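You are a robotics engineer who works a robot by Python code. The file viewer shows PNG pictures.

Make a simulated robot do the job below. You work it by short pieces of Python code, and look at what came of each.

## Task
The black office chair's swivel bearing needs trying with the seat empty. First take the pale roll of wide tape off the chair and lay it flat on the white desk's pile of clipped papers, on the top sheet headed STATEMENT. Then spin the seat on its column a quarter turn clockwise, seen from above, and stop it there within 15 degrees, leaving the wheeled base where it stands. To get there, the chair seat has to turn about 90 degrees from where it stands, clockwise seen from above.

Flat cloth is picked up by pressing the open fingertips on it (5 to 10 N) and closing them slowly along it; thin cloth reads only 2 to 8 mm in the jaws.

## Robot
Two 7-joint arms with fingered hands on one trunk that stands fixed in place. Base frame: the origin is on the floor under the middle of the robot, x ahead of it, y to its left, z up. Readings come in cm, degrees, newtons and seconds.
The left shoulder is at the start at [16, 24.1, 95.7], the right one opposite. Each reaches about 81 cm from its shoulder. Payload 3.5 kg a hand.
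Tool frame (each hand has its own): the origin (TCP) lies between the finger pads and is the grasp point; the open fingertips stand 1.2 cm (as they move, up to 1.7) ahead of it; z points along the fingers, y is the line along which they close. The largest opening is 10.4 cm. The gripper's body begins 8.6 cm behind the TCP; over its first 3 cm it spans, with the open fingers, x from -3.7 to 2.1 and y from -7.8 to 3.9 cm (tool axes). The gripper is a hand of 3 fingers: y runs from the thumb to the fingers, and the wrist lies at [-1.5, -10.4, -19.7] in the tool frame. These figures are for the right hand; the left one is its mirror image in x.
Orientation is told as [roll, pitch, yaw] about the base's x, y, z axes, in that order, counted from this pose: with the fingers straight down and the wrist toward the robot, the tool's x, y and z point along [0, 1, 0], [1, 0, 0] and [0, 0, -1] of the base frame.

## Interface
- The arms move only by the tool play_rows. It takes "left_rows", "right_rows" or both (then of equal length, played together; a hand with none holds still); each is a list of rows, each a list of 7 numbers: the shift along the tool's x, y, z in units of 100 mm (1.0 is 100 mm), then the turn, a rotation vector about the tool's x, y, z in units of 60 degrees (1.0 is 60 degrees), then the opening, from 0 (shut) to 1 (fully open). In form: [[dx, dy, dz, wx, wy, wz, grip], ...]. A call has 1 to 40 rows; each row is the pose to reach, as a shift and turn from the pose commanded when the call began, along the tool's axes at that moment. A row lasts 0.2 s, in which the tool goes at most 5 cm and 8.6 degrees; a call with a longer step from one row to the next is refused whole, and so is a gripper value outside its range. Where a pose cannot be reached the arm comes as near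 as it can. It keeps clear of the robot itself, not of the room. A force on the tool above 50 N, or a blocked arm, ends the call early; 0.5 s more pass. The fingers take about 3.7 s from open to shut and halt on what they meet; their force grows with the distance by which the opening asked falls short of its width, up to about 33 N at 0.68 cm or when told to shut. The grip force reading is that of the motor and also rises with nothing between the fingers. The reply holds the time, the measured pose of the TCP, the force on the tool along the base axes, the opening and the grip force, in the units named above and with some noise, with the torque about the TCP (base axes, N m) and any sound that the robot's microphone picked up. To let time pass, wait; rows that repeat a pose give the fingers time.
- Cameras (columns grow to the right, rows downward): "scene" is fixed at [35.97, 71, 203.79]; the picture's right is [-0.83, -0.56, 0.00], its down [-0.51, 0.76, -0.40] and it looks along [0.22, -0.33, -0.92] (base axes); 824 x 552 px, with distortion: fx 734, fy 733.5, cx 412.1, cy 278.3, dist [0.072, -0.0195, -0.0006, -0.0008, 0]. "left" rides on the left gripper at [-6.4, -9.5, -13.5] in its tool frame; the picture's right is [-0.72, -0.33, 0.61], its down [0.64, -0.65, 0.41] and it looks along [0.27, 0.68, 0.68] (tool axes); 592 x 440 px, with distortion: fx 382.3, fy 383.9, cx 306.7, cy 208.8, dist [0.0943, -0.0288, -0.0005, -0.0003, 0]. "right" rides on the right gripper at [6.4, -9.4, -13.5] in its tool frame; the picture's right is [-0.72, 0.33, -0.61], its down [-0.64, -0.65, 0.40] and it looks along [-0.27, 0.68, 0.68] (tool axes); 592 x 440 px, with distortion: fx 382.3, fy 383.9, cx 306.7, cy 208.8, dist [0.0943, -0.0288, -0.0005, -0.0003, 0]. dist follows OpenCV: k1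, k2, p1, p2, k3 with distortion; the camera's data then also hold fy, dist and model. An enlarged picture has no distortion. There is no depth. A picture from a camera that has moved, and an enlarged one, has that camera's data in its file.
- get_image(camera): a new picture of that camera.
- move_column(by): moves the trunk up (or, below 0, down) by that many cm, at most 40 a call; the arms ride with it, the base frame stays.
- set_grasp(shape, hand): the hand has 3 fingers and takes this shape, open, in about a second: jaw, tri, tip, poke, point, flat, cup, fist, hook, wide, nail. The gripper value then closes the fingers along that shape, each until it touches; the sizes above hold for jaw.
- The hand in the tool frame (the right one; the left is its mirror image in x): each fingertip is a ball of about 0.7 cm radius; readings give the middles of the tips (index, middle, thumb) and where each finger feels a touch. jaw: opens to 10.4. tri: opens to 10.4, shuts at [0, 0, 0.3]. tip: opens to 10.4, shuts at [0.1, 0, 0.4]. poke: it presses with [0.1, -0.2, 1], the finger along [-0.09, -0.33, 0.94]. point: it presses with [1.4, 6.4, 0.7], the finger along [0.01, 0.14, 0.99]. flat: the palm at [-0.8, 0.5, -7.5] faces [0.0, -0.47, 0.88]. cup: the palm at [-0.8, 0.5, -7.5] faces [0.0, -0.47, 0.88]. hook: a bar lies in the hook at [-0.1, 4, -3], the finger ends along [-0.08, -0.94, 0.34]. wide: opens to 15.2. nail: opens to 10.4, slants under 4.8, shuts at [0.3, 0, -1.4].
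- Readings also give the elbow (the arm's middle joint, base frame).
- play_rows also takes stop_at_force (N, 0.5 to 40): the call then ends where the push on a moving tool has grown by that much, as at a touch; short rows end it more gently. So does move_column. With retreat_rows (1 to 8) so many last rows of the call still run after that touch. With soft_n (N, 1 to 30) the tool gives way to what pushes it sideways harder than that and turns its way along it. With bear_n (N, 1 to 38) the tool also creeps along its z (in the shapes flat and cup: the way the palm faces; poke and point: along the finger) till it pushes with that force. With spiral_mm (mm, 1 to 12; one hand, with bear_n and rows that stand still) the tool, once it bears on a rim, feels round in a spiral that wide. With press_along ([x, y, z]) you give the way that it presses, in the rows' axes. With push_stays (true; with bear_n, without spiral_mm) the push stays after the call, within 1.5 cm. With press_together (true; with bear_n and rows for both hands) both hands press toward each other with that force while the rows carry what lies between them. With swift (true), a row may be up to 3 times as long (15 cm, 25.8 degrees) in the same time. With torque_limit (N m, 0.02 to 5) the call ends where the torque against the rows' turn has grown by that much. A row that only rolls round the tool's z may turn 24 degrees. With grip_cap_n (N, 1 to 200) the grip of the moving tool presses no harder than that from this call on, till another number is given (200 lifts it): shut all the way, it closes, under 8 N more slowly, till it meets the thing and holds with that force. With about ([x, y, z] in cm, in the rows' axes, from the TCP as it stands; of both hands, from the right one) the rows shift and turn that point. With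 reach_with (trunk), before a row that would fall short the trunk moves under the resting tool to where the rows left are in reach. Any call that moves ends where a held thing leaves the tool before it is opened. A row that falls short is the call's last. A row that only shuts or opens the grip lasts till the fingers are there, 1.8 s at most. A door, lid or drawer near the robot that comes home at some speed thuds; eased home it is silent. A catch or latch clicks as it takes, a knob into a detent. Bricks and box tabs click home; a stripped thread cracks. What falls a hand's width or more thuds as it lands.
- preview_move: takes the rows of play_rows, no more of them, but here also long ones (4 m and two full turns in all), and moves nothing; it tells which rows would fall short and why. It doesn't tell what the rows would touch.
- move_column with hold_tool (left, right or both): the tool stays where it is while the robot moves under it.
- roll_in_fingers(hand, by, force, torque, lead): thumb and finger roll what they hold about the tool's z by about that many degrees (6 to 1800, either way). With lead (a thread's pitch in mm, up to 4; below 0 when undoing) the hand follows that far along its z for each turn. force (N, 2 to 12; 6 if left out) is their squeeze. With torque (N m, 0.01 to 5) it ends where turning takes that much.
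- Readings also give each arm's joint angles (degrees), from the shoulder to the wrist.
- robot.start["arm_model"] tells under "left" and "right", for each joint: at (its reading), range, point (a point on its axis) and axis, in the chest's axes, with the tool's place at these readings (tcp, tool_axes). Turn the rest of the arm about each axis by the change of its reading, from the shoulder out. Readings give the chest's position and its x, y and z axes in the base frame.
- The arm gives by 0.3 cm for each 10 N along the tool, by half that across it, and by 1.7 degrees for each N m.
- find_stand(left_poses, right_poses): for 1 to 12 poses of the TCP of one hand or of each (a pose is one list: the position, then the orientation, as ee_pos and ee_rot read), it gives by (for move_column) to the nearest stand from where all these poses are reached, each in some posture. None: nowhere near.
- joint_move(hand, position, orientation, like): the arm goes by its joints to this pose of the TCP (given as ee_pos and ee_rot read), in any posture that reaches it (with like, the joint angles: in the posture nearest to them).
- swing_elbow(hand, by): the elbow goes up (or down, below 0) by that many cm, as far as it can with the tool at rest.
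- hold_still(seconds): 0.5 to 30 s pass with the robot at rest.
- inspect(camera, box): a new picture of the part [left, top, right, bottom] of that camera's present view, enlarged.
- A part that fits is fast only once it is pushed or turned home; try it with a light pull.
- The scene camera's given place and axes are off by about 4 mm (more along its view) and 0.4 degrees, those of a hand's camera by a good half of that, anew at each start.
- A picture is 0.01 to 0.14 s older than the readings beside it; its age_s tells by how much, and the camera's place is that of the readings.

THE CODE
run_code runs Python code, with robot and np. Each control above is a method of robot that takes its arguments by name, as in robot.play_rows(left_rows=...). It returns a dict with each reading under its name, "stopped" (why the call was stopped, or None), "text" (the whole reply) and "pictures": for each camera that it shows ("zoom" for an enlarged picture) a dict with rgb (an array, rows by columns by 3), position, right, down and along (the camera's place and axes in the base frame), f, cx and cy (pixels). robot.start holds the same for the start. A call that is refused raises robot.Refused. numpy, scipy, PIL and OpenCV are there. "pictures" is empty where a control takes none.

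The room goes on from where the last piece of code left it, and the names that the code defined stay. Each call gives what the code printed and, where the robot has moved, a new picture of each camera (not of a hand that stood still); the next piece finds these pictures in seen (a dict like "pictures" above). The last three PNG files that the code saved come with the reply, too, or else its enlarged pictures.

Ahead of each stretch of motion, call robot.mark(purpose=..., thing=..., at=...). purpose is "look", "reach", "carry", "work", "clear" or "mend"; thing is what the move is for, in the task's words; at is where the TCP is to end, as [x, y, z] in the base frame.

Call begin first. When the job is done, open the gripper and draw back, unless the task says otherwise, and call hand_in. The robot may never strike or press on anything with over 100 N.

Request:
begin()

```text
The code runs in /workdir/runs/start0.
time_s: 0.0
left_ee_pos: [46.5, 35.27, 101.3]
left_ee_rot: [0.0, 0.1, 0.0]
left_force: [-0.6, -0.5, 0.2]
left_torque: [0.01, -0.03, -0.03]
left_opening: 10.37
left_finger_force: 0.1
left_shape: jaw
left_fingertips: [[-0.67, 5.82, 0.27], [1.02, 5.88, 0.5], [-0.07, -5.88, 0.16]]
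left_joint angles: [120.1, 71.1, -37.7, 118.4, 92.9, -115.2, 43.6]
left_elbow: [27.1, 52.34, 99.35]
right_ee_pos: [56.27, -6.9, 101.85]
right_ee_rot: [0.0, 0.0, 0.0]
right_force: [-0.4, 0.2, -0.8]
right_torque: [-0.01, 0.01, -0.03]
right_opening: 10.35
right_finger_force: 0.0
right_shape: jaw
right_fingertips: [[0.66, 5.8, 0.32], [-1.07, 5.93, 0.45], [0.04, -5.86, 0.16]]
right_joint angles: [130.6, 18.8, -59.5, 97.8, 73.2, -115.2, 70.1]
right_elbow: [43.69, -31.06, 105.9]
trunk travel left (down, up): [-5.9, 69.5]
chest position: [14.28, -0.02, 96.55]
chest axes: [[0.9197, -0.0004, -0.3927], [0.0004, 1.0, 0.0], [0.3927, -0.0002, 0.9197]]
at 0 s; pictures: scene, right, left
```

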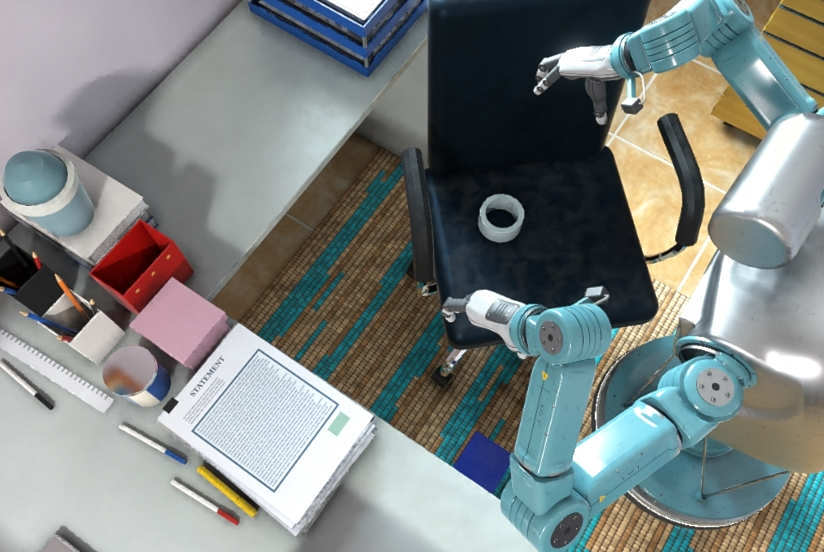

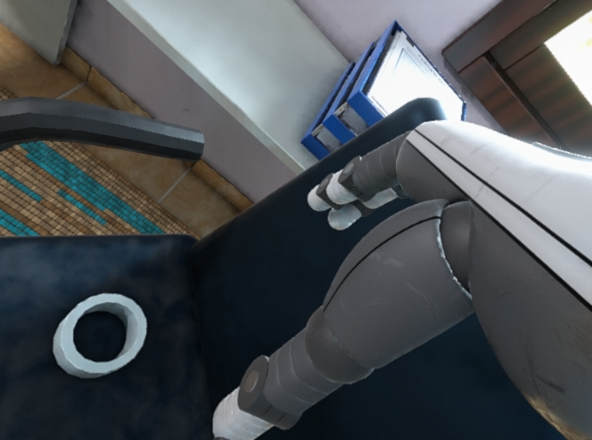

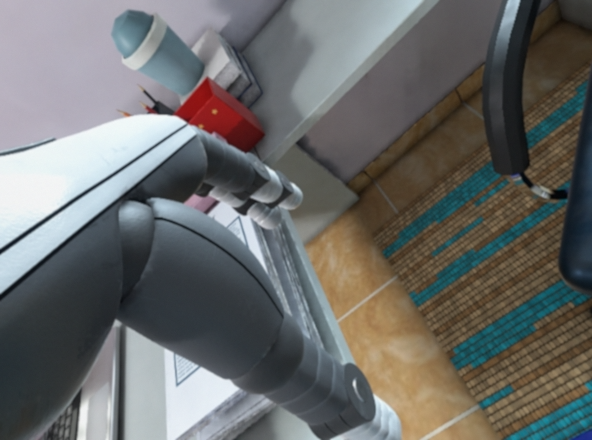

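```python
import json
S=robot.start
print(S.keys())
for k,v in S['pictures'].items():
    print(k,{a:(b if a!='rgb' else b.shape) for a,b in v.items()})
print(S['arm_model'])
from PIL import Image
for k,v in S['pictures'].items():
    Image.fromarray(v['rgb']).save(f'start_{k}.png') if False else None
z1=robot.inspect(camera='scene',box=[380,100,720,400])
z2=robot.inspect(camera='scene',box=[455,175,545,260])
z3=robot.inspect(camera='scene',box=[140,300,400,550])
print(z1['text'])
print({a:(b if a!='rgb' else b.shape) for a,b in z1['pictures']['zoom'].items()})
```

```text
dict_keys(['stopped', 'text', 'time_s', 'left_ee_pos', 'left_ee_rot', 'left_force', 'left_torque', 'left_opening', 'left_finger_force', 'left_shape', 'left_fingertips', 'left_joint angles', 'left_elbow', 'right_ee_pos', 'right_ee_rot', 'right_force', 'right_torque', 'right_opening', 'right_finger_force', 'right_shape', 'right_fingertips', 'right_joint angles', 'right_elbow', 'trunk travel left (down, up)', 'chest position', 'chest axes', 'pictures', 'arm_model'])
scene {'position': array([ 35.97,  71.  , 203.79]), 'right': array([-0.8308, -0.5566,  0.    ]), 'down': array([-0.5109,  0.7626, -0.3968]), 'along': array([ 0.2208, -0.3296, -0.9179]), 'f': 734.0, 'cx': 412.1, 'cy': 278.3, 'fy': 733.5, 'dist': array([ 0.072 , -0.0195, -0.0006, -0.0008,  0.    ]), 'model': 'radial', 'age_s': 0.03, 'rgb': (552, 824, 3)}
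right {'position': array([ 46.89,  -0.42, 115.45]), 'right': array([ 0.3251, -0.7193,  0.6139]), 'down': array([-0.6534, -0.6401, -0.404 ]), 'along': array([ 0.6836, -0.2698, -0.6781]), 'f': 382.3, 'cx': 306.7, 'cy': 208.8, 'fy': 383.9, 'dist': array([ 0.0943, -0.0288, -0.0005, -0.0003,  0.    ]), 'model': 'radial', 'age_s': 0.05, 'rgb': (440, 592, 3)}
left {'position': array([ 37.02,  28.83, 114.78]), 'right': array([-0.326 , -0.7195, -0.6131]), 'down': array([-0.6533,  0.6402, -0.4041]), 'along': array([ 0.6833,  0.2688, -0.6789]), 'f': 382.3, 'cx': 306.7, 'cy': 208.8, 'fy': 383.9, 'dist': array([ 0.0943, -0.0288, -0.0005, -0.0003,  0.    ]), 'model': 'radial', 'age_s': 0.019, 'rgb': (440, 592, 3)}
{'left': {'at': [120.1, 71.14, -37.7, 118.37, 92.95, -115.17, 43.6], 'range': [[-66.0, 170.0], [-23.0, 147.0], [-147.0, 147.0], [2.0, 144.0], [-164.0, 164.0], [-115.0, 115.0], [-172.0, 172.0]], 'point': [[2.0, 17.35, 0.0], [2.0, 24.05, 0.0], [4.53, 32.61, 1.47], [10.73, 52.02, 7.69], [11.21, 48.59, 16.38], [10.43, 36.79, 31.16], [15.19, 36.78, 28.42]], 'axis': [[0.0, -1.0, 0.0], [-0.5014, 0.0, 0.8652], [-0.2797, -0.9463, -0.1621], [0.9545, -0.2558, -0.1536], [0.0415, 0.6236, -0.7806], [-0.3441, -0.7246, -0.5971], [-0.8666, 0.0004, 0.499]], 'slides': [False, False, False, False, False, False, False], 'tcp': [27.76, 35.27, 17.11], 'tool_axes': [[0.0001, 1.0, -0.0006], [0.92, 0.0002, 0.3918], [0.3918, -0.0006, -0.92]]}, 'right': {'at': [130.58, 18.84, -59.46, 97.77, 73.21, -115.16, 70.12], 'range': [[-66.0, 170.0], [-23.0, 147.0], [-147.0, 147.0], [2.0, 144.0], [-164.0, 164.0], [-115.0, 115.0], [-172.0, 172.0]], 'point': [[2.0, -17.35, 0.0], [2.0, -24.05, 0.0], [8.5, -26.97, 5.57], [23.34, -31.45, 20.2], [23.42, -24.47, 26.43], [19.34, -8.35, 35.49], [24.11, -8.35, 32.75]], 'axis':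 [[0.0, -1.0, 0.0], [0.6505, 0.0, -0.7595], [0.7189, -0.3229, 0.6156], [-0.6849, -0.4809, 0.5475], [-0.2153, 0.8513, 0.4784], [0.4686, -0.3397, 0.8154], [0.867, -0.0002, -0.4983]], 'slides': [False, False, False, False, False, False, False], 'tcp': [36.69, -6.85, 21.44], 'tool_axes': [[0.0, 1.0, -0.0004], [0.9198, 0.0001, 0.3925], [0.3925, -0.0003, -0.9198]]}}
1.84 times; it has an f, cx and cy of its own
{'position': array([ 35.97,  71.  , 203.79]), 'right': array([-0.8308, -0.5566,  0.    ]), 'down': array([-0.5109,  0.7626, -0.3968]), 'along': array([ 0.2208, -0.3296, -0.9179]), 'f': 1347.8, 'cx': 161.7, 'cy': 326.1, 'age_s': 0.03, 'rgb': (549, 824, 3)}
at 0 s; pictures: 002_zoom.png, 003_zoom.png, 004_zoom.png
```

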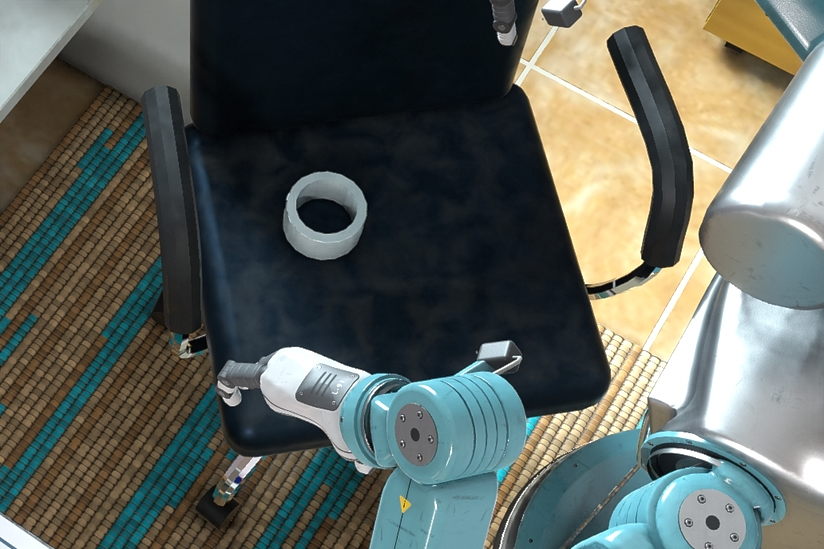

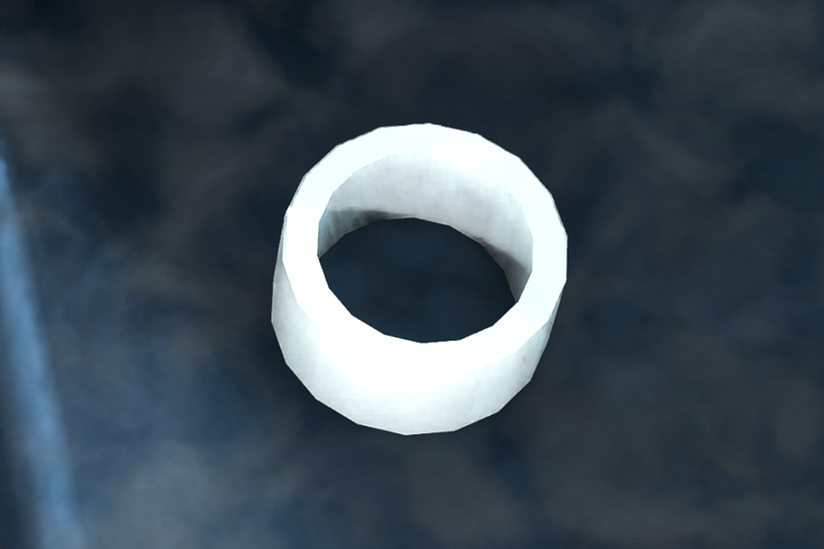

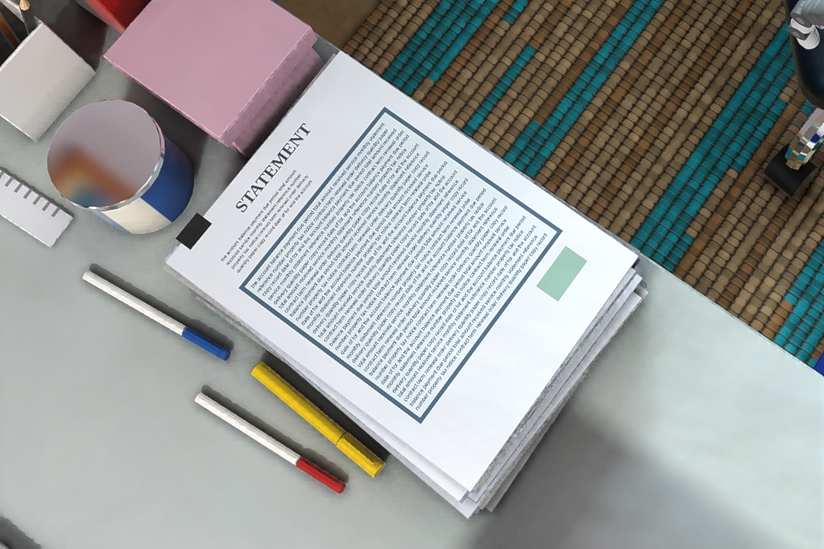

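```python
import cv2
from scipy.spatial.transform import Rotation as Rot
from scipy.optimize import least_squares
def Kd(c):
    K=np.array([[c['f'],0,c['cx']],[0,c.get('fy',c['f']),c['cy']],[0,0,1.]])
    d=np.array(c.get('dist',np.zeros(5)),float) if c.get('dist') is not None else np.zeros(5)
    return K,d
def ray(c,uv):
    K,d=Kd(c)
    p=cv2.undistortPoints(np.array([[uv]],float),K,d)[0,0]
    v=p[0]*np.array(c['right'])+p[1]*np.array(c['down'])+np.array(c['along'])
    return np.array(c['position'],float),v/np.linalg.norm(v)
def atz(c,uv,z):
    o,v=ray(c,uv); return o+v*(z-o[2])/v[2]
def proj(c,P):
    P=np.atleast_2d(np.array(P,float))-np.array(c['position'])
    R=np.array([c['right'],c['down'],c['along']])
    Q=P@R.T
    K,d=Kd(c)
    return cv2.projectPoints(Q,np.zeros(3),np.zeros(3),K,d)[0][:,0]
def tri(*obs):
    A=np.zeros((3,3));b=np.zeros(3)
    for c,uv in obs:
        o,v=ray(c,uv);M=np.eye(3)-np.outer(v,v);A+=M;b+=M@o
    P=np.linalg.solve(A,b)
    e=[np.linalg.norm(np.cross(P-ray(c,uv)[0],ray(c,uv)[1])) for c,uv in obs]
    return P.round(2),np.round(e,2)
np.set_printoptions(suppress=True,precision=2,linewidth=160)
SC=S['pictures']['scene'];R0=S['pictures']['right'];L0=S['pictures']['left']
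Z1=z1['pictures']['zoom'];Z2=z2['pictures']['zoom'];Z3=z3['pictures']['zoom']
Z4=robot.inspect(camera='right',box=[30,280,170,390])['pictures']['zoom']
Z5=robot.inspect(camera='right',box=[0,60,300,290])['pictures']['zoom']
Z6=robot.inspect(camera='left',box=[130,170,430,440])['pictures']['zoom']
```

```text
at 0 s; pictures: 005_zoom.png, 006_zoom.png, 007_zoom.png
```

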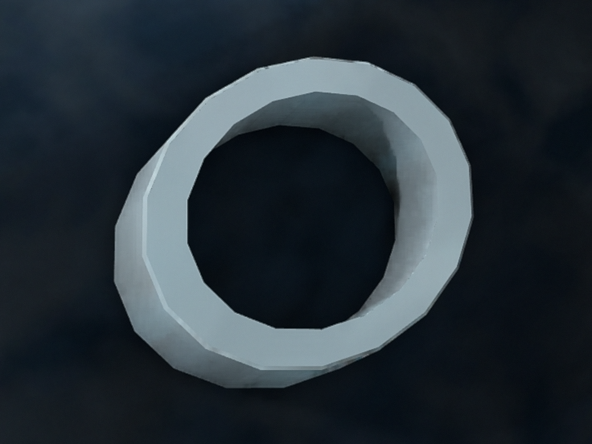

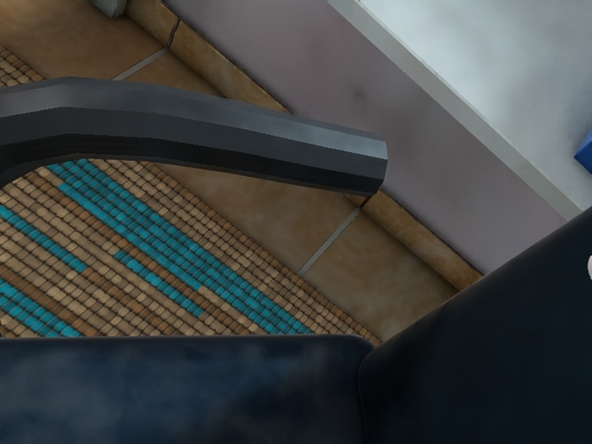

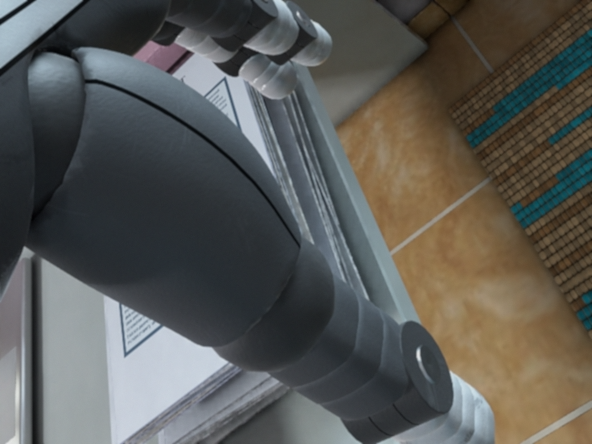

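```python
o2=[(428,123),(380,128),(335,148),(303,177),(286,212),(283,262),(567,240),(553,196),(521,160),(478,134),(565,282)]
i2=[(318,255),(330,290),(355,318),(387,335),(424,343),(460,340),(492,326),(516,302),(531,270),(533,235),(320,222)]
b2=[(272,318),(286,362),(316,399),(358,424),(406,435),(455,431),(500,411),(532,380)]
o4=[(310,57),(370,63),(418,87),(452,122),(470,165),(472,215),(459,266),(428,313),(380,349),(322,369),(262,369),(208,350),(165,311),(144,259),(144,202),(165,146),(206,99),(256,69)]
i4=[(316,92),(359,97),(396,115),(422,144),(437,190),(435,225),(405,287),(367,315),(322,329),(275,328),(233,312),(203,282),(188,243),(188,200),(204,158),(234,124),(273,101)]
b4=[(115,228),(115,281),(135,331),(174,368),(226,387),(284,387)]
def res(p):
    x,y,z,ro,ri,h=p;r=[]
    for c,pts,zz,rr in [(Z2,o2,z,ro),(Z2,i2,z,ri),(Z2,b2,z-h,ro),(Z4,o4,z,ro),(Z4,i4,z,ri),(Z4,b4,z-h,ro)]:
        for uv in pts:
            P=atz(c,uv,zz);r.append(np.hypot(P[0]-x,P[1]-y)-rr)
    return r
f=least_squares(res,[60,0,55,5,4,4.5]);print(f.x,np.std(f.fun));print(f.fun)
for c,o,i,b in[(Z2,o2,i2,b2),(Z4,o4,i4,b4)]:
  for z in (f.x[2]-2,f.x[2],f.x[2]+2):
    def r2(p):
        x,y,ro,ri,h=p;r=[]
        for pts,zz,rr in [(o,z,ro),(i,z,ri),(b,z-h,ro)]:
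            for uv in pts:
                P=atz(c,uv,zz);r.append(np.hypot(P[0]-x,P[1]-y)-rr)
        return r
    g=least_squares(r2,[60,0,5,4,4.5]);print(z,g.x,np.std(g.fun))
print('far armrest rear end',tri((Z1,(161,88)),(Z5,(385,150))))
print('seat rear far corner',tri((Z1,(189,127)),(Z5,(368,342))))
print('far armrest front end',tri((Z1,(183,331)),(L0,(511,172))))
print('seat front far corner',tri((Z1,(232,447)),(L0,(570,286))))
print('paper frame BL',tri((Z3,(419,423)),(Z6,(124,357))))
print('paper frame TR',tri((Z3,(386,107)),(Z6,(225,78))))
```

```text
[63.1  -5.71 58.25  4.96  3.77  4.78] 0.02428828908052643
[-0.02 -0.05 -0.04  0.01  0.01  0.04  0.    0.03 -0.03 -0.02  0.02 -0.02  0.01  0.01 -0.02 -0.    0.02  0.01 -0.03 -0.02  0.04 -0.03 -0.02 -0.01 -0.   -0.01
 -0.    0.02  0.04  0.07  0.02  0.02  0.01  0.03  0.   -0.04  0.    0.03 -0.   -0.01 -0.02  0.01  0.02 -0.02 -0.03 -0.01  0.    0.03  0.01  0.01  0.01 -0.
 -0.02 -0.01  0.07  0.03 -0.01 -0.03 -0.01 -0.01 -0.03 -0.02  0.01  0.02  0.03 -0.   -0.03 -0.02 -0.01 -0.02 -0.  ]
56.246293938662554 [63.37 -6.57  5.19  3.71 18.99] 1.0561354178462414
58.246293938662554 [63.   -5.52  5.12  3.66 18.74] 1.0418191796423328
60.246293938662554 [62.62 -4.46  5.05  3.61 18.48] 1.0275029414811174
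56.246293938662554 [63.67 -5.89  5.13  3.9   4.88] 0.021093596211197857
58.246293938662554 [63.11 -5.71  4.96  3.77  4.71] 0.02038101932659035
60.246293938662554 [62.54 -5.52  4.79  3.64  4.55] 0.01966844244198293
far armrest rear end (array([82.57,  1.59, 77.02]), array([0.03, 0.03]))
seat rear far corner (array([84.58, -8.01, 53.84]), array([0.18, 0.18]))
far armrest front end (array([67.2 , 20.07, 64.27]), array([0.01, 0.01]))
seat front far corner (array([57.17, 23.66, 47.28]), array([0.48, 0.48]))
paper frame BL (array([63.14, 70.5 , 80.4 ]), array([0.13, 0.13]))
paper frame TR (array([80.25, 52.9 , 80.57]), array([0.19, 0.19]))
at 0 s; pictures: none, as the robot has not moved
```

```python
for n,uv in dict(TR=(335,53),TL=(166,262),BL=(471,490),BR=(638,256)).items(): print('paper',n,atz(Z3,uv,80.5))
print('clip',atz(Z3,(192,231),81))
for n,uv,z in [('seat rear far',(189,127),52),('seat rear near',(521,86),52),('seat front near',(611,395),50),('seat front far',(226,452),50),('arm near rear',(625,29),77),('arm far rear',(161,88),77),('arm near front',(659,264),64.3),('arm far front',(183,331),64.3),('arm near bend',(674,165),76),('caster',(218,508),5),('caster2',(160,310),5)]:
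    print(n,atz(Z1,uv,z))
for n,uv,z in [('desk edge',(425,42),75),('desk edge',(212,300),75),('desk edge',(500,500),75),('base',(592,410),10),('base',(640,345),10),('base',(690,527),10),('back top?',(430,0),100),('back top?',(648,0),100),('yellow',(712,112),10),('yellow',(780,0),40)]:
    print(n,atz(SC,uv,z))
Z7=robot.inspect(camera='scene',box=[380,0,720,200])['pictures']['zoom']
Z8=robot.inspect(camera='right',box=[180,0,592,300])['pictures']['zoom']
Z9=robot.inspect(camera='left',box=[400,0,592,320])['pictures']['zoom']
```

```text
paper TR [86.68 51.46 80.5 ]
paper TL [86.64 71.81 80.5 ]
paper BL [57.22 72.06 80.5 ]
paper BR [56.98 51.38 80.5 ]
clip [86.38 68.89 81.  ]
seat rear far [85.33 -9.11 52.  ]
seat rear near [ 52.15 -38.98  52.  ]
seat front near [22.48 -7.05 50.  ]
seat front far [57.46 25.12 50.  ]
arm near rear [ 43.27 -34.2   77.  ]
arm far rear [82.55  1.6  77.  ]
arm near front [ 26.33 -17.4   64.3 ]
arm far front [67.2  20.08 64.3 ]
arm near bend [ 30.99 -21.83  76.  ]
caster [59.94 19.86  5.  ]
caster2 [85.59 -2.58  5.  ]
desk edge [ 96.14 -23.94  75.  ]
desk edge [95.67 49.35 75.  ]
desk edge [32.06 50.28 75.  ]
base [21.67  6.5  10.  ]
base [ 19.37 -16.85  10.  ]
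base [-11.93  18.88  10.  ]
back top? [ 88.95 -13.97 100.  ]
back top? [ 56.   -35.57 100.  ]
yellow [ 35.99 -98.28  10.  ]
yellow [  36.63 -116.93   40.  ]
at 0 s; pictures: 008_zoom.png, 009_zoom.png, 010_zoom.png
```

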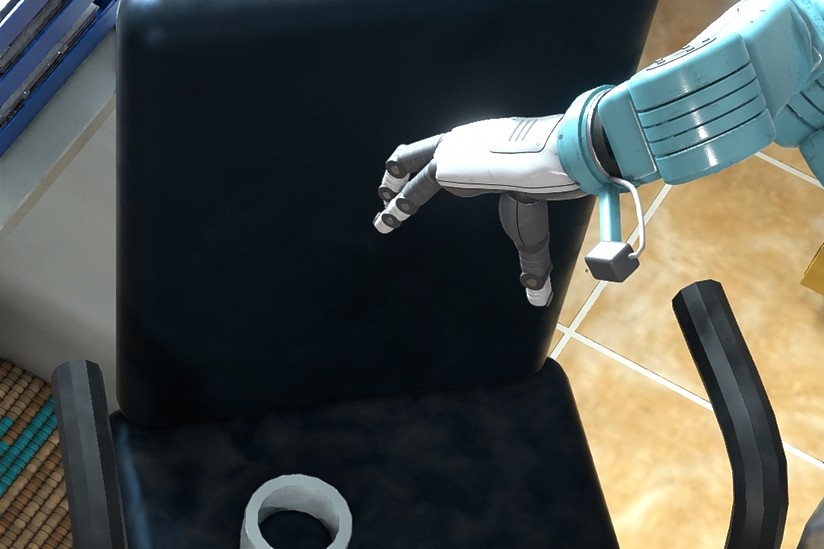

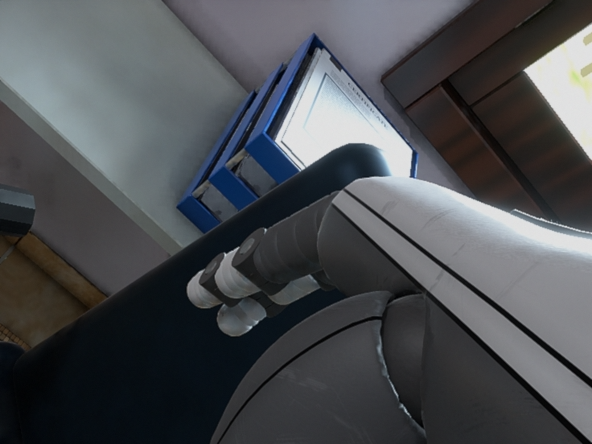

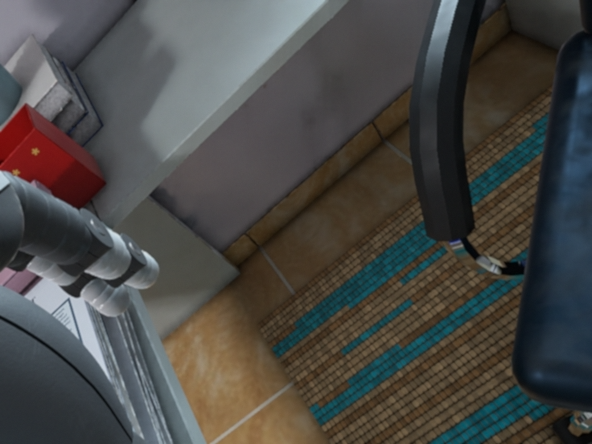

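```python
print('back top far corner',tri((Z7,(135,3)),(Z8,(362,147))))
RZ=np.array([[0,1,0],[1,0,0],[0,0,-1.]]).T
def Rm(rpy): return Rot.from_euler('xyz',rpy,degrees=True).as_matrix()@RZ
def rpy_of(R): return Rot.from_matrix(R@RZ.T).as_euler('xyz',degrees=True)
def rows_from(p0,r0,poses):
    R=Rm(r0);out=[]
    for p,r,g in poses:
        d=R.T@(np.array(p,float)-np.array(p0,float))/10
        w=Rot.from_matrix(R.T@Rm(r)).as_rotvec(degrees=True)/60
        out.append([*map(float,d),*map(float,w),float(np.clip(g,0,1))])
    return out
from scipy.interpolate import CubicSpline,PchipInterpolator
def path(wps,n=None,vmax=3.5,wmax=6.5):
    # wps: rows of x,y,z,roll,pitch,yaw,grip ; smooth, eased
    W=np.array(wps,float)
    d=np.maximum(np.linalg.norm(np.diff(W[:,:3],axis=0),axis=1)/vmax,np.linalg.norm(np.diff(W[:,3:6],axis=0),axis=1)/wmax)
    s=np.r_[0,np.cumsum(np.maximum(d,1e-3))]
    sp=PchipInterpolator(s,W)
    if n is None:n=int(np.ceil(s[-1]))+3
    k=min(3,n//2)
    v=np.ones(n)
    for i in range(k):v[i]=v[-1-i]=(i+0.7)/(k+0.7)
    t=np.cumsum(v)/v.sum()*s[-1]
    return [(q[:3],q[3:6],q[6]) for q in sp(t)]
def show(r,h):
    print('stopped',r['stopped'],'t',r['time_s'])
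    for k in ['ee_pos','ee_rot','force','torque','opening','finger_force','fingertips','joint angles','elbow']: print(' ',k,r.get(h+'_'+k))
    print(' chest',r.get('chest position'))
p0,r0=S['left_ee_pos'],S['left_ee_rot']
P1=path([[*p0,*r0,1],[56,12,79,0,0,-18,1],[62.5,-4.5,66,0,0,-30,0.95]])
print(len(P1));print(robot.preview_move(left_rows=rows_from(p0,r0,P1))['text'])
full=P1+[((63.1,-5.7,55.8),(0,0,-30),1),((62,-3,66),(0,0,-27),1),((58,12,80),(0,0,-12),1),((60,30,89),(0,0,8),1),((66,52,90),(0,0,28),1),((70,61.5,87),(0,0,35),1),((70,61.5,82.5),(0,0,35),1)]
print(robot.preview_move(left_rows=rows_from(p0,r0,full))['text'])
```

```text
back top far corner (array([ 88.25, -14.28,  99.74]), array([0.49, 0.49]))
19
every row is in reach
left fingertips at the last pose, as now bent (base frame): [[67.1, -7.9, 65.8], [68.1, -6.5, 65.7], [57.3, -1.6, 65.9]]
every row is in reach
left fingertips at the last pose, as now bent (base frame): [[75.0, 64.3, 82.3], [74.1, 65.8, 82.2], [65.1, 58.1, 82.4]]
at 0 s; pictures: scene
```

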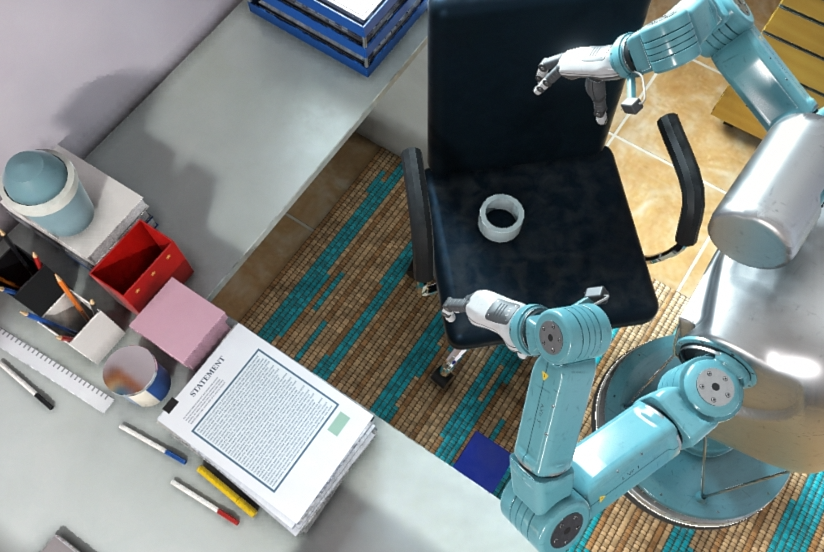

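```python
robot.mark(purpose='reach',thing='pale roll of wide tape',at=[63.1,-5.7,55.8])
r=robot.set_grasp(shape='wide',hand='left');show(r,'left')
P1=path([[*p0,*r0,1],[56,12,79,0,0,-18,1],[62.8,-5.0,65,0,0,-30,0.95]])
r=robot.play_rows(left_rows=rows_from(p0,r0,P1));show(r,'left');print(r['text'])
```

```text
stopped None t 0.9
  ee_pos [46.5, 35.27, 101.3]
  ee_rot [0.0, 0.1, 0.0]
  force [0.0, -0.5, -0.5]
  torque [-0.01, -0.01, 0.01]
  opening 14.5
  finger_force 0.1
  fingertips [[-0.57, 8.11, -1.22], [1.05, 8.0, -1.01], [0.0, -8.16, -1.35]]
  joint angles [120.1, 71.1, -37.7, 118.4, 92.9, -115.2, 43.6]
  elbow [26.98, 51.86, 99.4]
 chest [14.28, -0.01, 96.55]
stopped None t 5.5
  ee_pos [62.85, -5.01, 64.95]
  ee_rot [-0.1, 0.1, -29.8]
  force [0.7, -0.4, -0.2]
  torque [0.01, 0.01, 0.0]
  opening 14.49
  finger_force 0.1
  fingertips [[-0.65, 7.82, -1.06], [1.05, 8.0, -1.01], [-0.02, -8.01, -1.09]]
  joint angles [90.6, 11.8, -81.2, 87.3, 41.1, -66.5, 48.5]
  elbow [44.22, 27.51, 84.48]
 chest [14.27, -0.01, 96.56]
time_s: 5.5
left_ee_pos: [62.85, -5.01, 64.95]
left_ee_rot: [-0.1, 0.1, -29.8]
left_force: [0.7, -0.4, -0.2]
left_torque: [0.01, 0.01, 0.0]
left_opening: 14.49
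left_finger_force: 0.1
left_shape: wide
left_fingertips: [[-0.65, 7.82, -1.06], [1.05, 8.0, -1.01], [-0.02, -8.01, -1.09]]
left_joint angles: [90.6, 11.8, -81.2, 87.3, 41.1, -66.5, 48.5]
left_elbow: [44.22, 27.51, 84.48]
right_ee_pos: [56.26, -6.87, 101.85]
right_ee_rot: [0.0, 0.0, 0.0]
right_force: [0.0, -0.4, 0.2]
right_torque: [-0.02, -0.03, 0.0]
right_opening: 10.35
right_finger_force: 0.0
right_shape: jaw
right_fingertips: [[0.66, 5.8, 0.32], [-1.07, 5.93, 0.45], [0.04, -5.86, 0.16]]
right_joint angles: [130.6, 18.8, -59.5, 97.8, 73.2, -115.2, 70.2]
right_elbow: [43.7, -31.27, 105.88]
left joints allow a turn about the tool's z of: [80.0, -90.0]
trunk travel left (down, up): [-5.9, 69.5]
chest position: [14.27, -0.01, 96.56]
chest axes: [[0.9197, 0.0, -0.3926], [0.0, 1.0, 0.0], [0.3926, 0.0, 0.9197]]
at 6 s; pictures: scene, left
```

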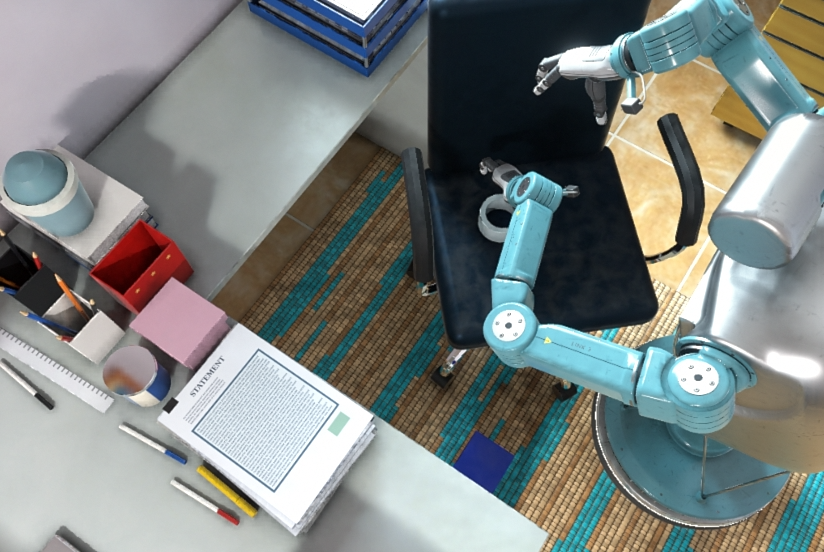

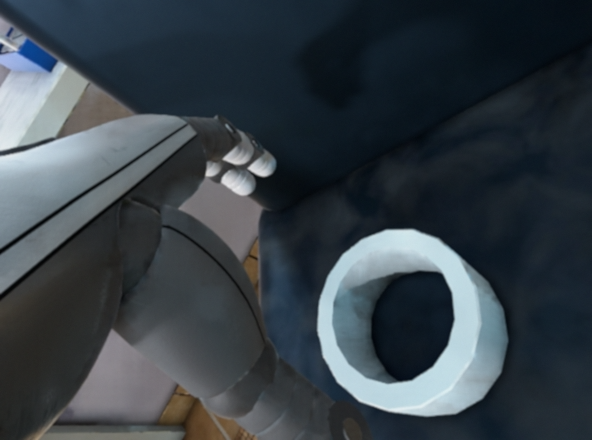

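```python
L1=seen['left'];SC1=seen['scene']
o5=[(387,229),(414,229),(440,238),(463,260),(478,292),(481,325),(474,358),(455,387),(425,406),(392,412),(362,402),(337,382),(322,354),(317,324),(320,296),(330,272),(345,252),(365,237)]
i5=[(392,250),(413,250),(433,261),(447,280),(454,305),(452,335),(441,360),(421,377),(396,383),(370,379),(349,363),(336,339),(333,312),(338,288),(352,267),(371,254)]
b5=[(505,312),(509,340),(502,372),(484,398),(457,414)]
def res(p,sets):
    x,y,z,ro,ri,h=p;r=[]
    for c,o,i,b in sets:
        for pts,zz,rr in [(o,z,ro),(i,z,ri),(b,z-h,ro)]:
            for uv in pts:
                P=atz(c,uv,zz);r.append(np.hypot(P[0]-x,P[1]-y)-rr)
    return r
for sets in ([(L1,o5,i5,b5),(Z4,o4,i4,b4)],[(L1,o5,i5,b5),(Z2,o2,i2,b2)],[(L1,o5,i5,b5),(Z4,o4,i4,b4),(Z2,o2,i2,b2)]):
    g=least_squares(res,f.x,args=(sets,));print(g.x,np.std(g.fun))
ZA=robot.inspect(camera='scene',box=[400,300,610,420])['pictures']['zoom']
ZB=robot.inspect(camera='scene',box=[370,230,490,310])['pictures']['zoom']
ZC=robot.inspect(camera='scene',box=[380,100,720,400])['pictures']['zoom']
```

```text
[62.92 -5.51 58.66  4.94  3.73  4.64] 0.12806569053928055
[62.91 -5.38 58.63  4.99  3.7   4.41] 0.06332150363985709
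[62.98 -5.52 58.55  4.96  3.74  4.65] 0.111368421700209
at 6 s; pictures: 017_zoom.png, 018_zoom.png, 019_zoom.png
```

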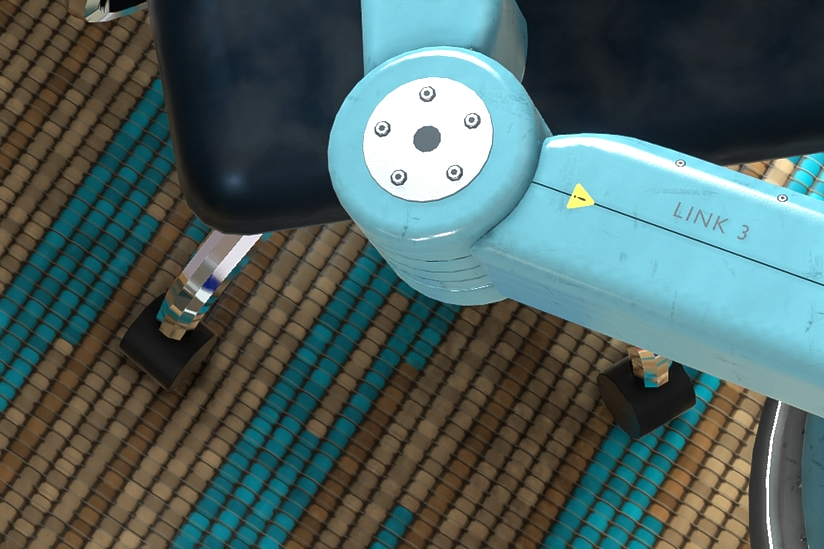

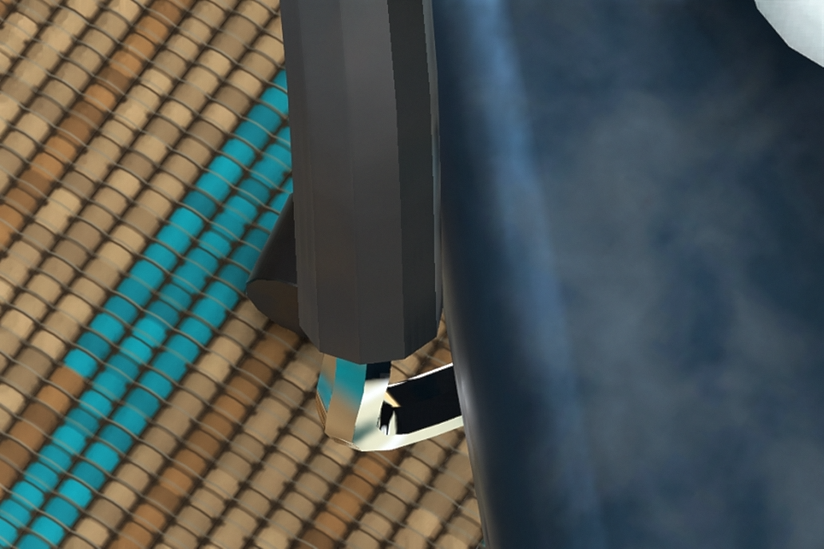

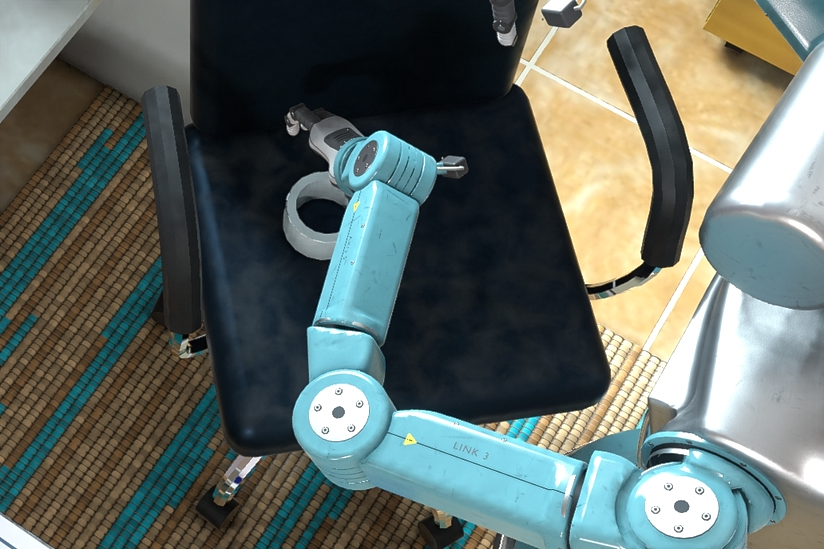

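```python
pL,rL=np.array([62.8,-5.0,65]),[0,0,-30]
P=path([[*pL,*rL,0.95],[62.9,-5.5,61,0,0,-30,0.88],[62.9,-5.55,56.4,0,0,-30,0.8]],vmax=2)
r=robot.play_rows(left_rows=rows_from(pL,rL,P));show(r,'left')
pL=np.array([62.9,-5.55,56.4])
if r['stopped'] is None and abs(r['left_force'][2])<4:
    r=robot.play_rows(left_rows=[[0,0,0,0,0,0,0.55]]*2,grip_cap_n=14);show(r,'left');print(r['text'])
```

```text
stopped None t 7.7
  ee_pos [62.99, -5.68, 56.52]
  ee_rot [-0.1, 0.0, -29.8]
  force [0.3, 0.2, 0.6]
  torque [-0.02, 0.0, 0.0]
  opening 12.26
  finger_force 0.0
  fingertips [[-0.57, 6.25, -0.15], [1.08, 6.7, -0.08], [-0.02, -6.35, 0.01]]
  joint angles [83.3, 8.5, -85.5, 76.9, 34.2, -56.2, 49.0]
  elbow [42.24, 25.71, 80.96]
 chest [14.28, -0.01, 96.56]
stopped None t 9.2
  ee_pos [62.8, -5.68, 56.64]
  ee_rot [-0.1, 0.0, -29.8]
  force [0.5, -0.2, 2.1]
  torque [-0.03, 0.01, -0.01]
  opening 8.92
  finger_force 14.2
  fingertips [[-0.54, 5.02, 0.38], [1.09, 5.19, 0.36], [-0.12, -5.61, 0.2]]
  joint angles [83.3, 8.6, -85.5, 77.0, 34.3, -56.2, 48.9]
  elbow [42.24, 25.71, 80.96]
 chest [14.27, -0.01, 96.56]
time_s: 9.2
left_ee_pos: [62.8, -5.68, 56.64]
left_ee_rot: [-0.1, 0.0, -29.8]
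left_force: [0.5, -0.2, 2.1]
left_mean force: [0.19, -0.29, 0.47]
left_torque: [-0.03, 0.01, -0.01]
left_opening: 8.92
left_finger_force: 14.2
left_shape: wide
left_fingertips: [[-0.54, 5.02, 0.38], [1.09, 5.19, 0.36], [-0.12, -5.61, 0.2]]
left_touch: [[-0.7, 4.5, -1.71], [1.15, 4.55, 0.36], [-0.28, -4.69, -1.73]]
left_joint angles: [83.3, 8.6, -85.5, 77.0, 34.3, -56.2, 48.9]
left_elbow: [42.24, 25.71, 80.96]
right_ee_pos: [56.27, -6.87, 101.85]
right_ee_rot: [0.0, 0.0, 0.0]
right_force: [-0.1, -0.7, -0.2]
right_mean force: [-0.11, 0.08, -0.02]
right_torque: [0.01, -0.01, 0.02]
right_opening: 10.35
right_finger_force: 0.0
right_shape: jaw
right_fingertips: [[0.66, 5.8, 0.32], [-1.07, 5.93, 0.45], [0.04, -5.86, 0.16]]
right_joint angles: [130.5, 18.8, -59.5, 97.8, 73.2, -115.2, 70.2]
right_elbow: [43.7, -31.27, 105.88]
left joints allow a turn about the tool's z of: [70.0, -80.0]
trunk travel left (down, up): [-5.9, 69.5]
chest position: [14.27, -0.01, 96.56]
chest axes: [[0.9197, 0.0, -0.3925], [0.0, 1.0, 0.0], [0.3925, 0.0, 0.9197]]
at 9 s; pictures: scene, left
```

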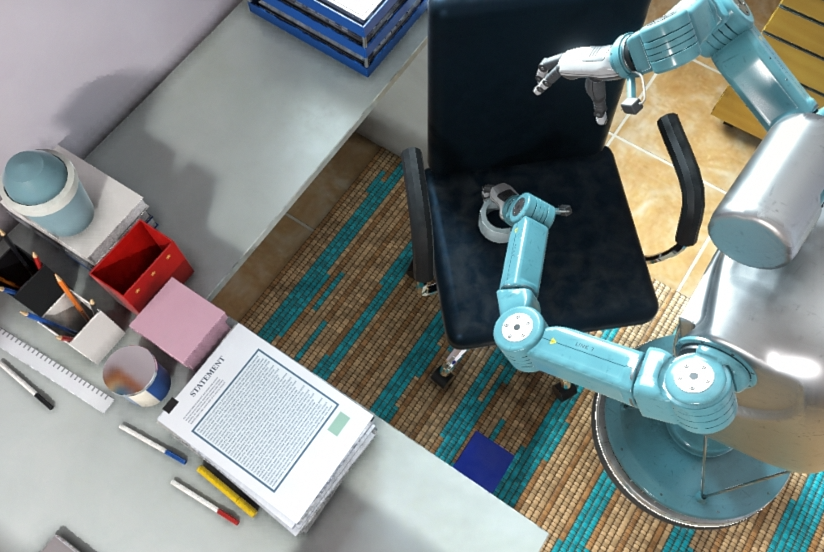

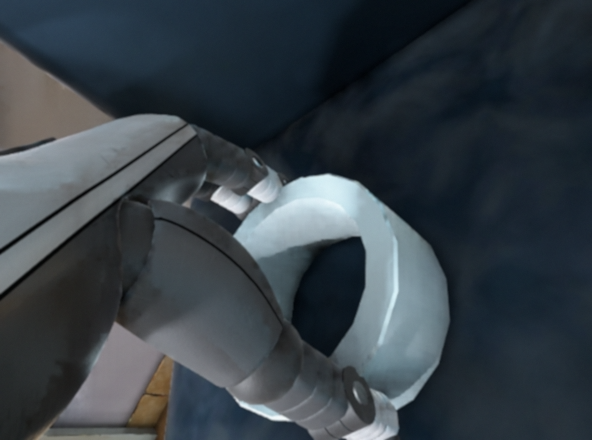

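```python
L2=seen['left']
robot.mark(purpose='carry',thing='pale roll of wide tape',at=[70,61.5,83.1])
G=0.55
P=path([[*pL,*rL,G],[62.8,-5.3,60,0,0,-30,G],[62,-2.5,66,0,0,-27,G]],vmax=2.5)
r=robot.play_rows(left_rows=rows_from(pL,rL,P));show(r,'left');print(r.get('left_touch'))
pL,rL=np.array([62,-2.5,66.]),[0,0,-27]
```

```text
stopped None t 11.2
  ee_pos [61.92, -2.46, 66.19]
  ee_rot [0.1, -0.2, -26.7]
  force [-1.0, -1.1, -1.1]
  torque [0.0, -0.03, -0.01]
  opening 8.93
  finger_force 14.0
  fingertips [[-0.54, 5.02, 0.38], [1.09, 5.19, 0.36], [-0.12, -5.61, 0.2]]
  joint angles [90.5, 16.4, -80.6, 94.5, 39.8, -70.2, 52.7]
  elbow [43.79, 30.02, 84.66]
 chest [14.26, 0.0, 96.6]
[[-0.66, 4.51, -1.73], [1.13, 4.59, 0.4], [-0.13, -4.8, -1.71]]
at 11 s; pictures: scene, left
```

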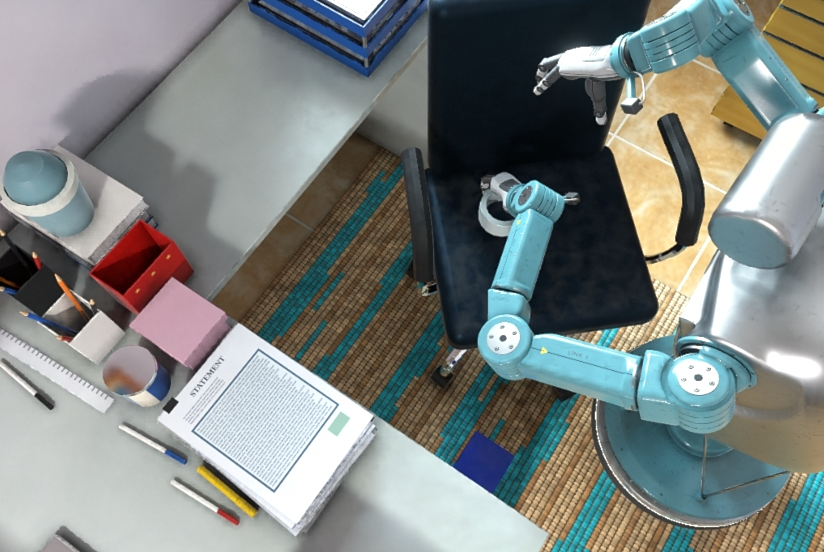

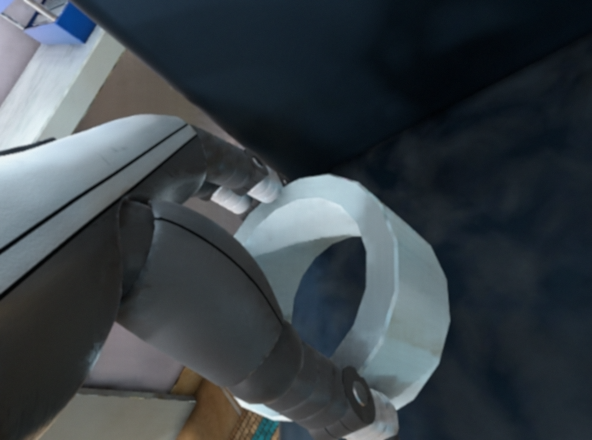

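```python
P=path([[*pL,*rL,G],[59,12,80,0,0,-12,G],[60.5,30,88.5,0,0,7,G],[66.5,51,90,0,0,27,G],[70.3,61.5,87,0,0,35,G]],vmax=3.6)
rows=rows_from(pL,rL,P);t=robot.preview_move(left_rows=rows)['text'];print(len(rows),t)
if 'every row' in t:
    r=robot.play_rows(left_rows=rows);show(r,'left');print(r.get('left_touch'))
    pL,rL=np.array([70.3,61.5,87.]),[0,0,35]
```

```text
24 every row is in reach
left fingertips at the last pose, as now bent (base frame): [[74.7, 63.9, 86.7], [73.7, 65.3, 86.7], [65.6, 58.3, 86.9]]
stopped None t 16.5
  ee_pos [70.24, 61.62, 87.03]
  ee_rot [0.0, 0.0, 34.8]
  force [-0.3, -0.8, -1.5]
  torque [0.01, -0.04, -0.01]
  opening 8.93
  finger_force 14.0
  fingertips [[-0.5, 5.13, 0.41], [1.07, 5.23, 0.38], [0.0, -5.49, 0.34]]
  joint angles [115.1, 52.6, -58.9, 40.1, 53.7, -75.8, 17.1]
  elbow [36.29, 46.69, 97.69]
 chest [14.24, -0.01, 96.52]
[[-0.68, 4.6, -1.7], [0.99, 4.73, 0.39], [-0.1, -4.62, -1.65]]
at 17 s; pictures: scene, left
```

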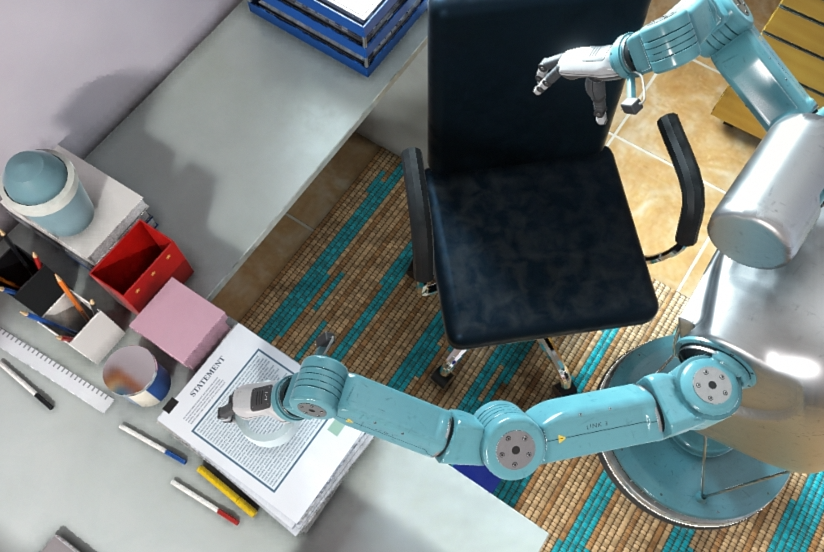

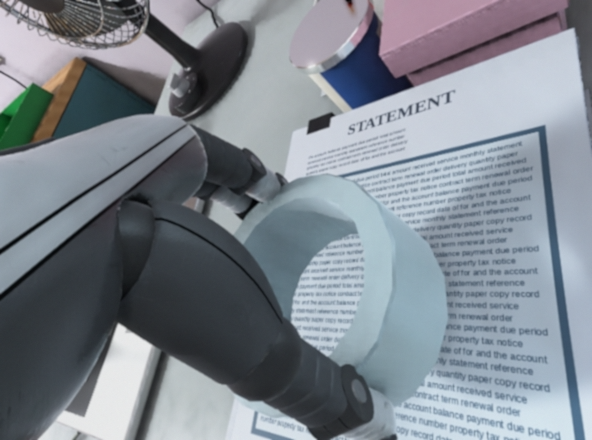

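```python
L3=seen['left'];SC3=seen['scene']
print(tri((Z3,(386,107)),(L3,(545,124))),tri((Z3,(335,53)),(L3,(574,29))),tri((Z6,(225,78)),(L3,(545,124))))
ZD=robot.inspect(camera='scene',box=[400,300,610,420])['pictures']['zoom']
ZE=robot.inspect(camera='scene',box=[380,100,720,400])['pictures']['zoom']
rows=[[0,0,d/10,0,0,0,G] for d in [0.5,1,1.5,2,2.4,2.7,2.95,3.2,3.4,3.6,3.8,4.0,4.2,4.4,4.6]]
r=robot.play_rows(left_rows=rows,stop_at_force=3);show(r,'left');print(r.get('left_touch'))
```

```text
(array([80.19, 52.92, 80.89]), array([0.15, 0.15])) (array([87.07, 51.33, 79.53]), array([0.02, 0.02])) (array([80.41, 53.13, 80.34]), array([0.06, 0.06]))
stopped stopped in row 14 (left hand): the force on the tool changed by as much as was asked; the commanded pose now lies on the row's line, as far along as the tool got t 19.9
  ee_pos [70.2, 61.5, 83.16]
  ee_rot [0.0, 0.1, 34.8]
  force [-0.3, 0.0, 0.0]
  torque [-0.04, 0.05, 0.0]
  opening 8.94
  finger_force 14.1
  fingertips [[-0.5, 5.13, 0.41], [1.07, 5.23, 0.38], [0.0, -5.49, 0.34]]
  joint angles [108.5, 54.8, -57.8, 44.3, 54.5, -72.4, 20.0]
  elbow [35.29, 47.3, 95.62]
 chest [14.23, -0.02, 96.52]
[[-0.72, 4.61, -1.67], [1.08, 4.69, 0.34], [-0.08, -4.7, -1.63]]
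at 20 s; pictures: scene, left, 028_zoom.png, 029_zoom.png
```

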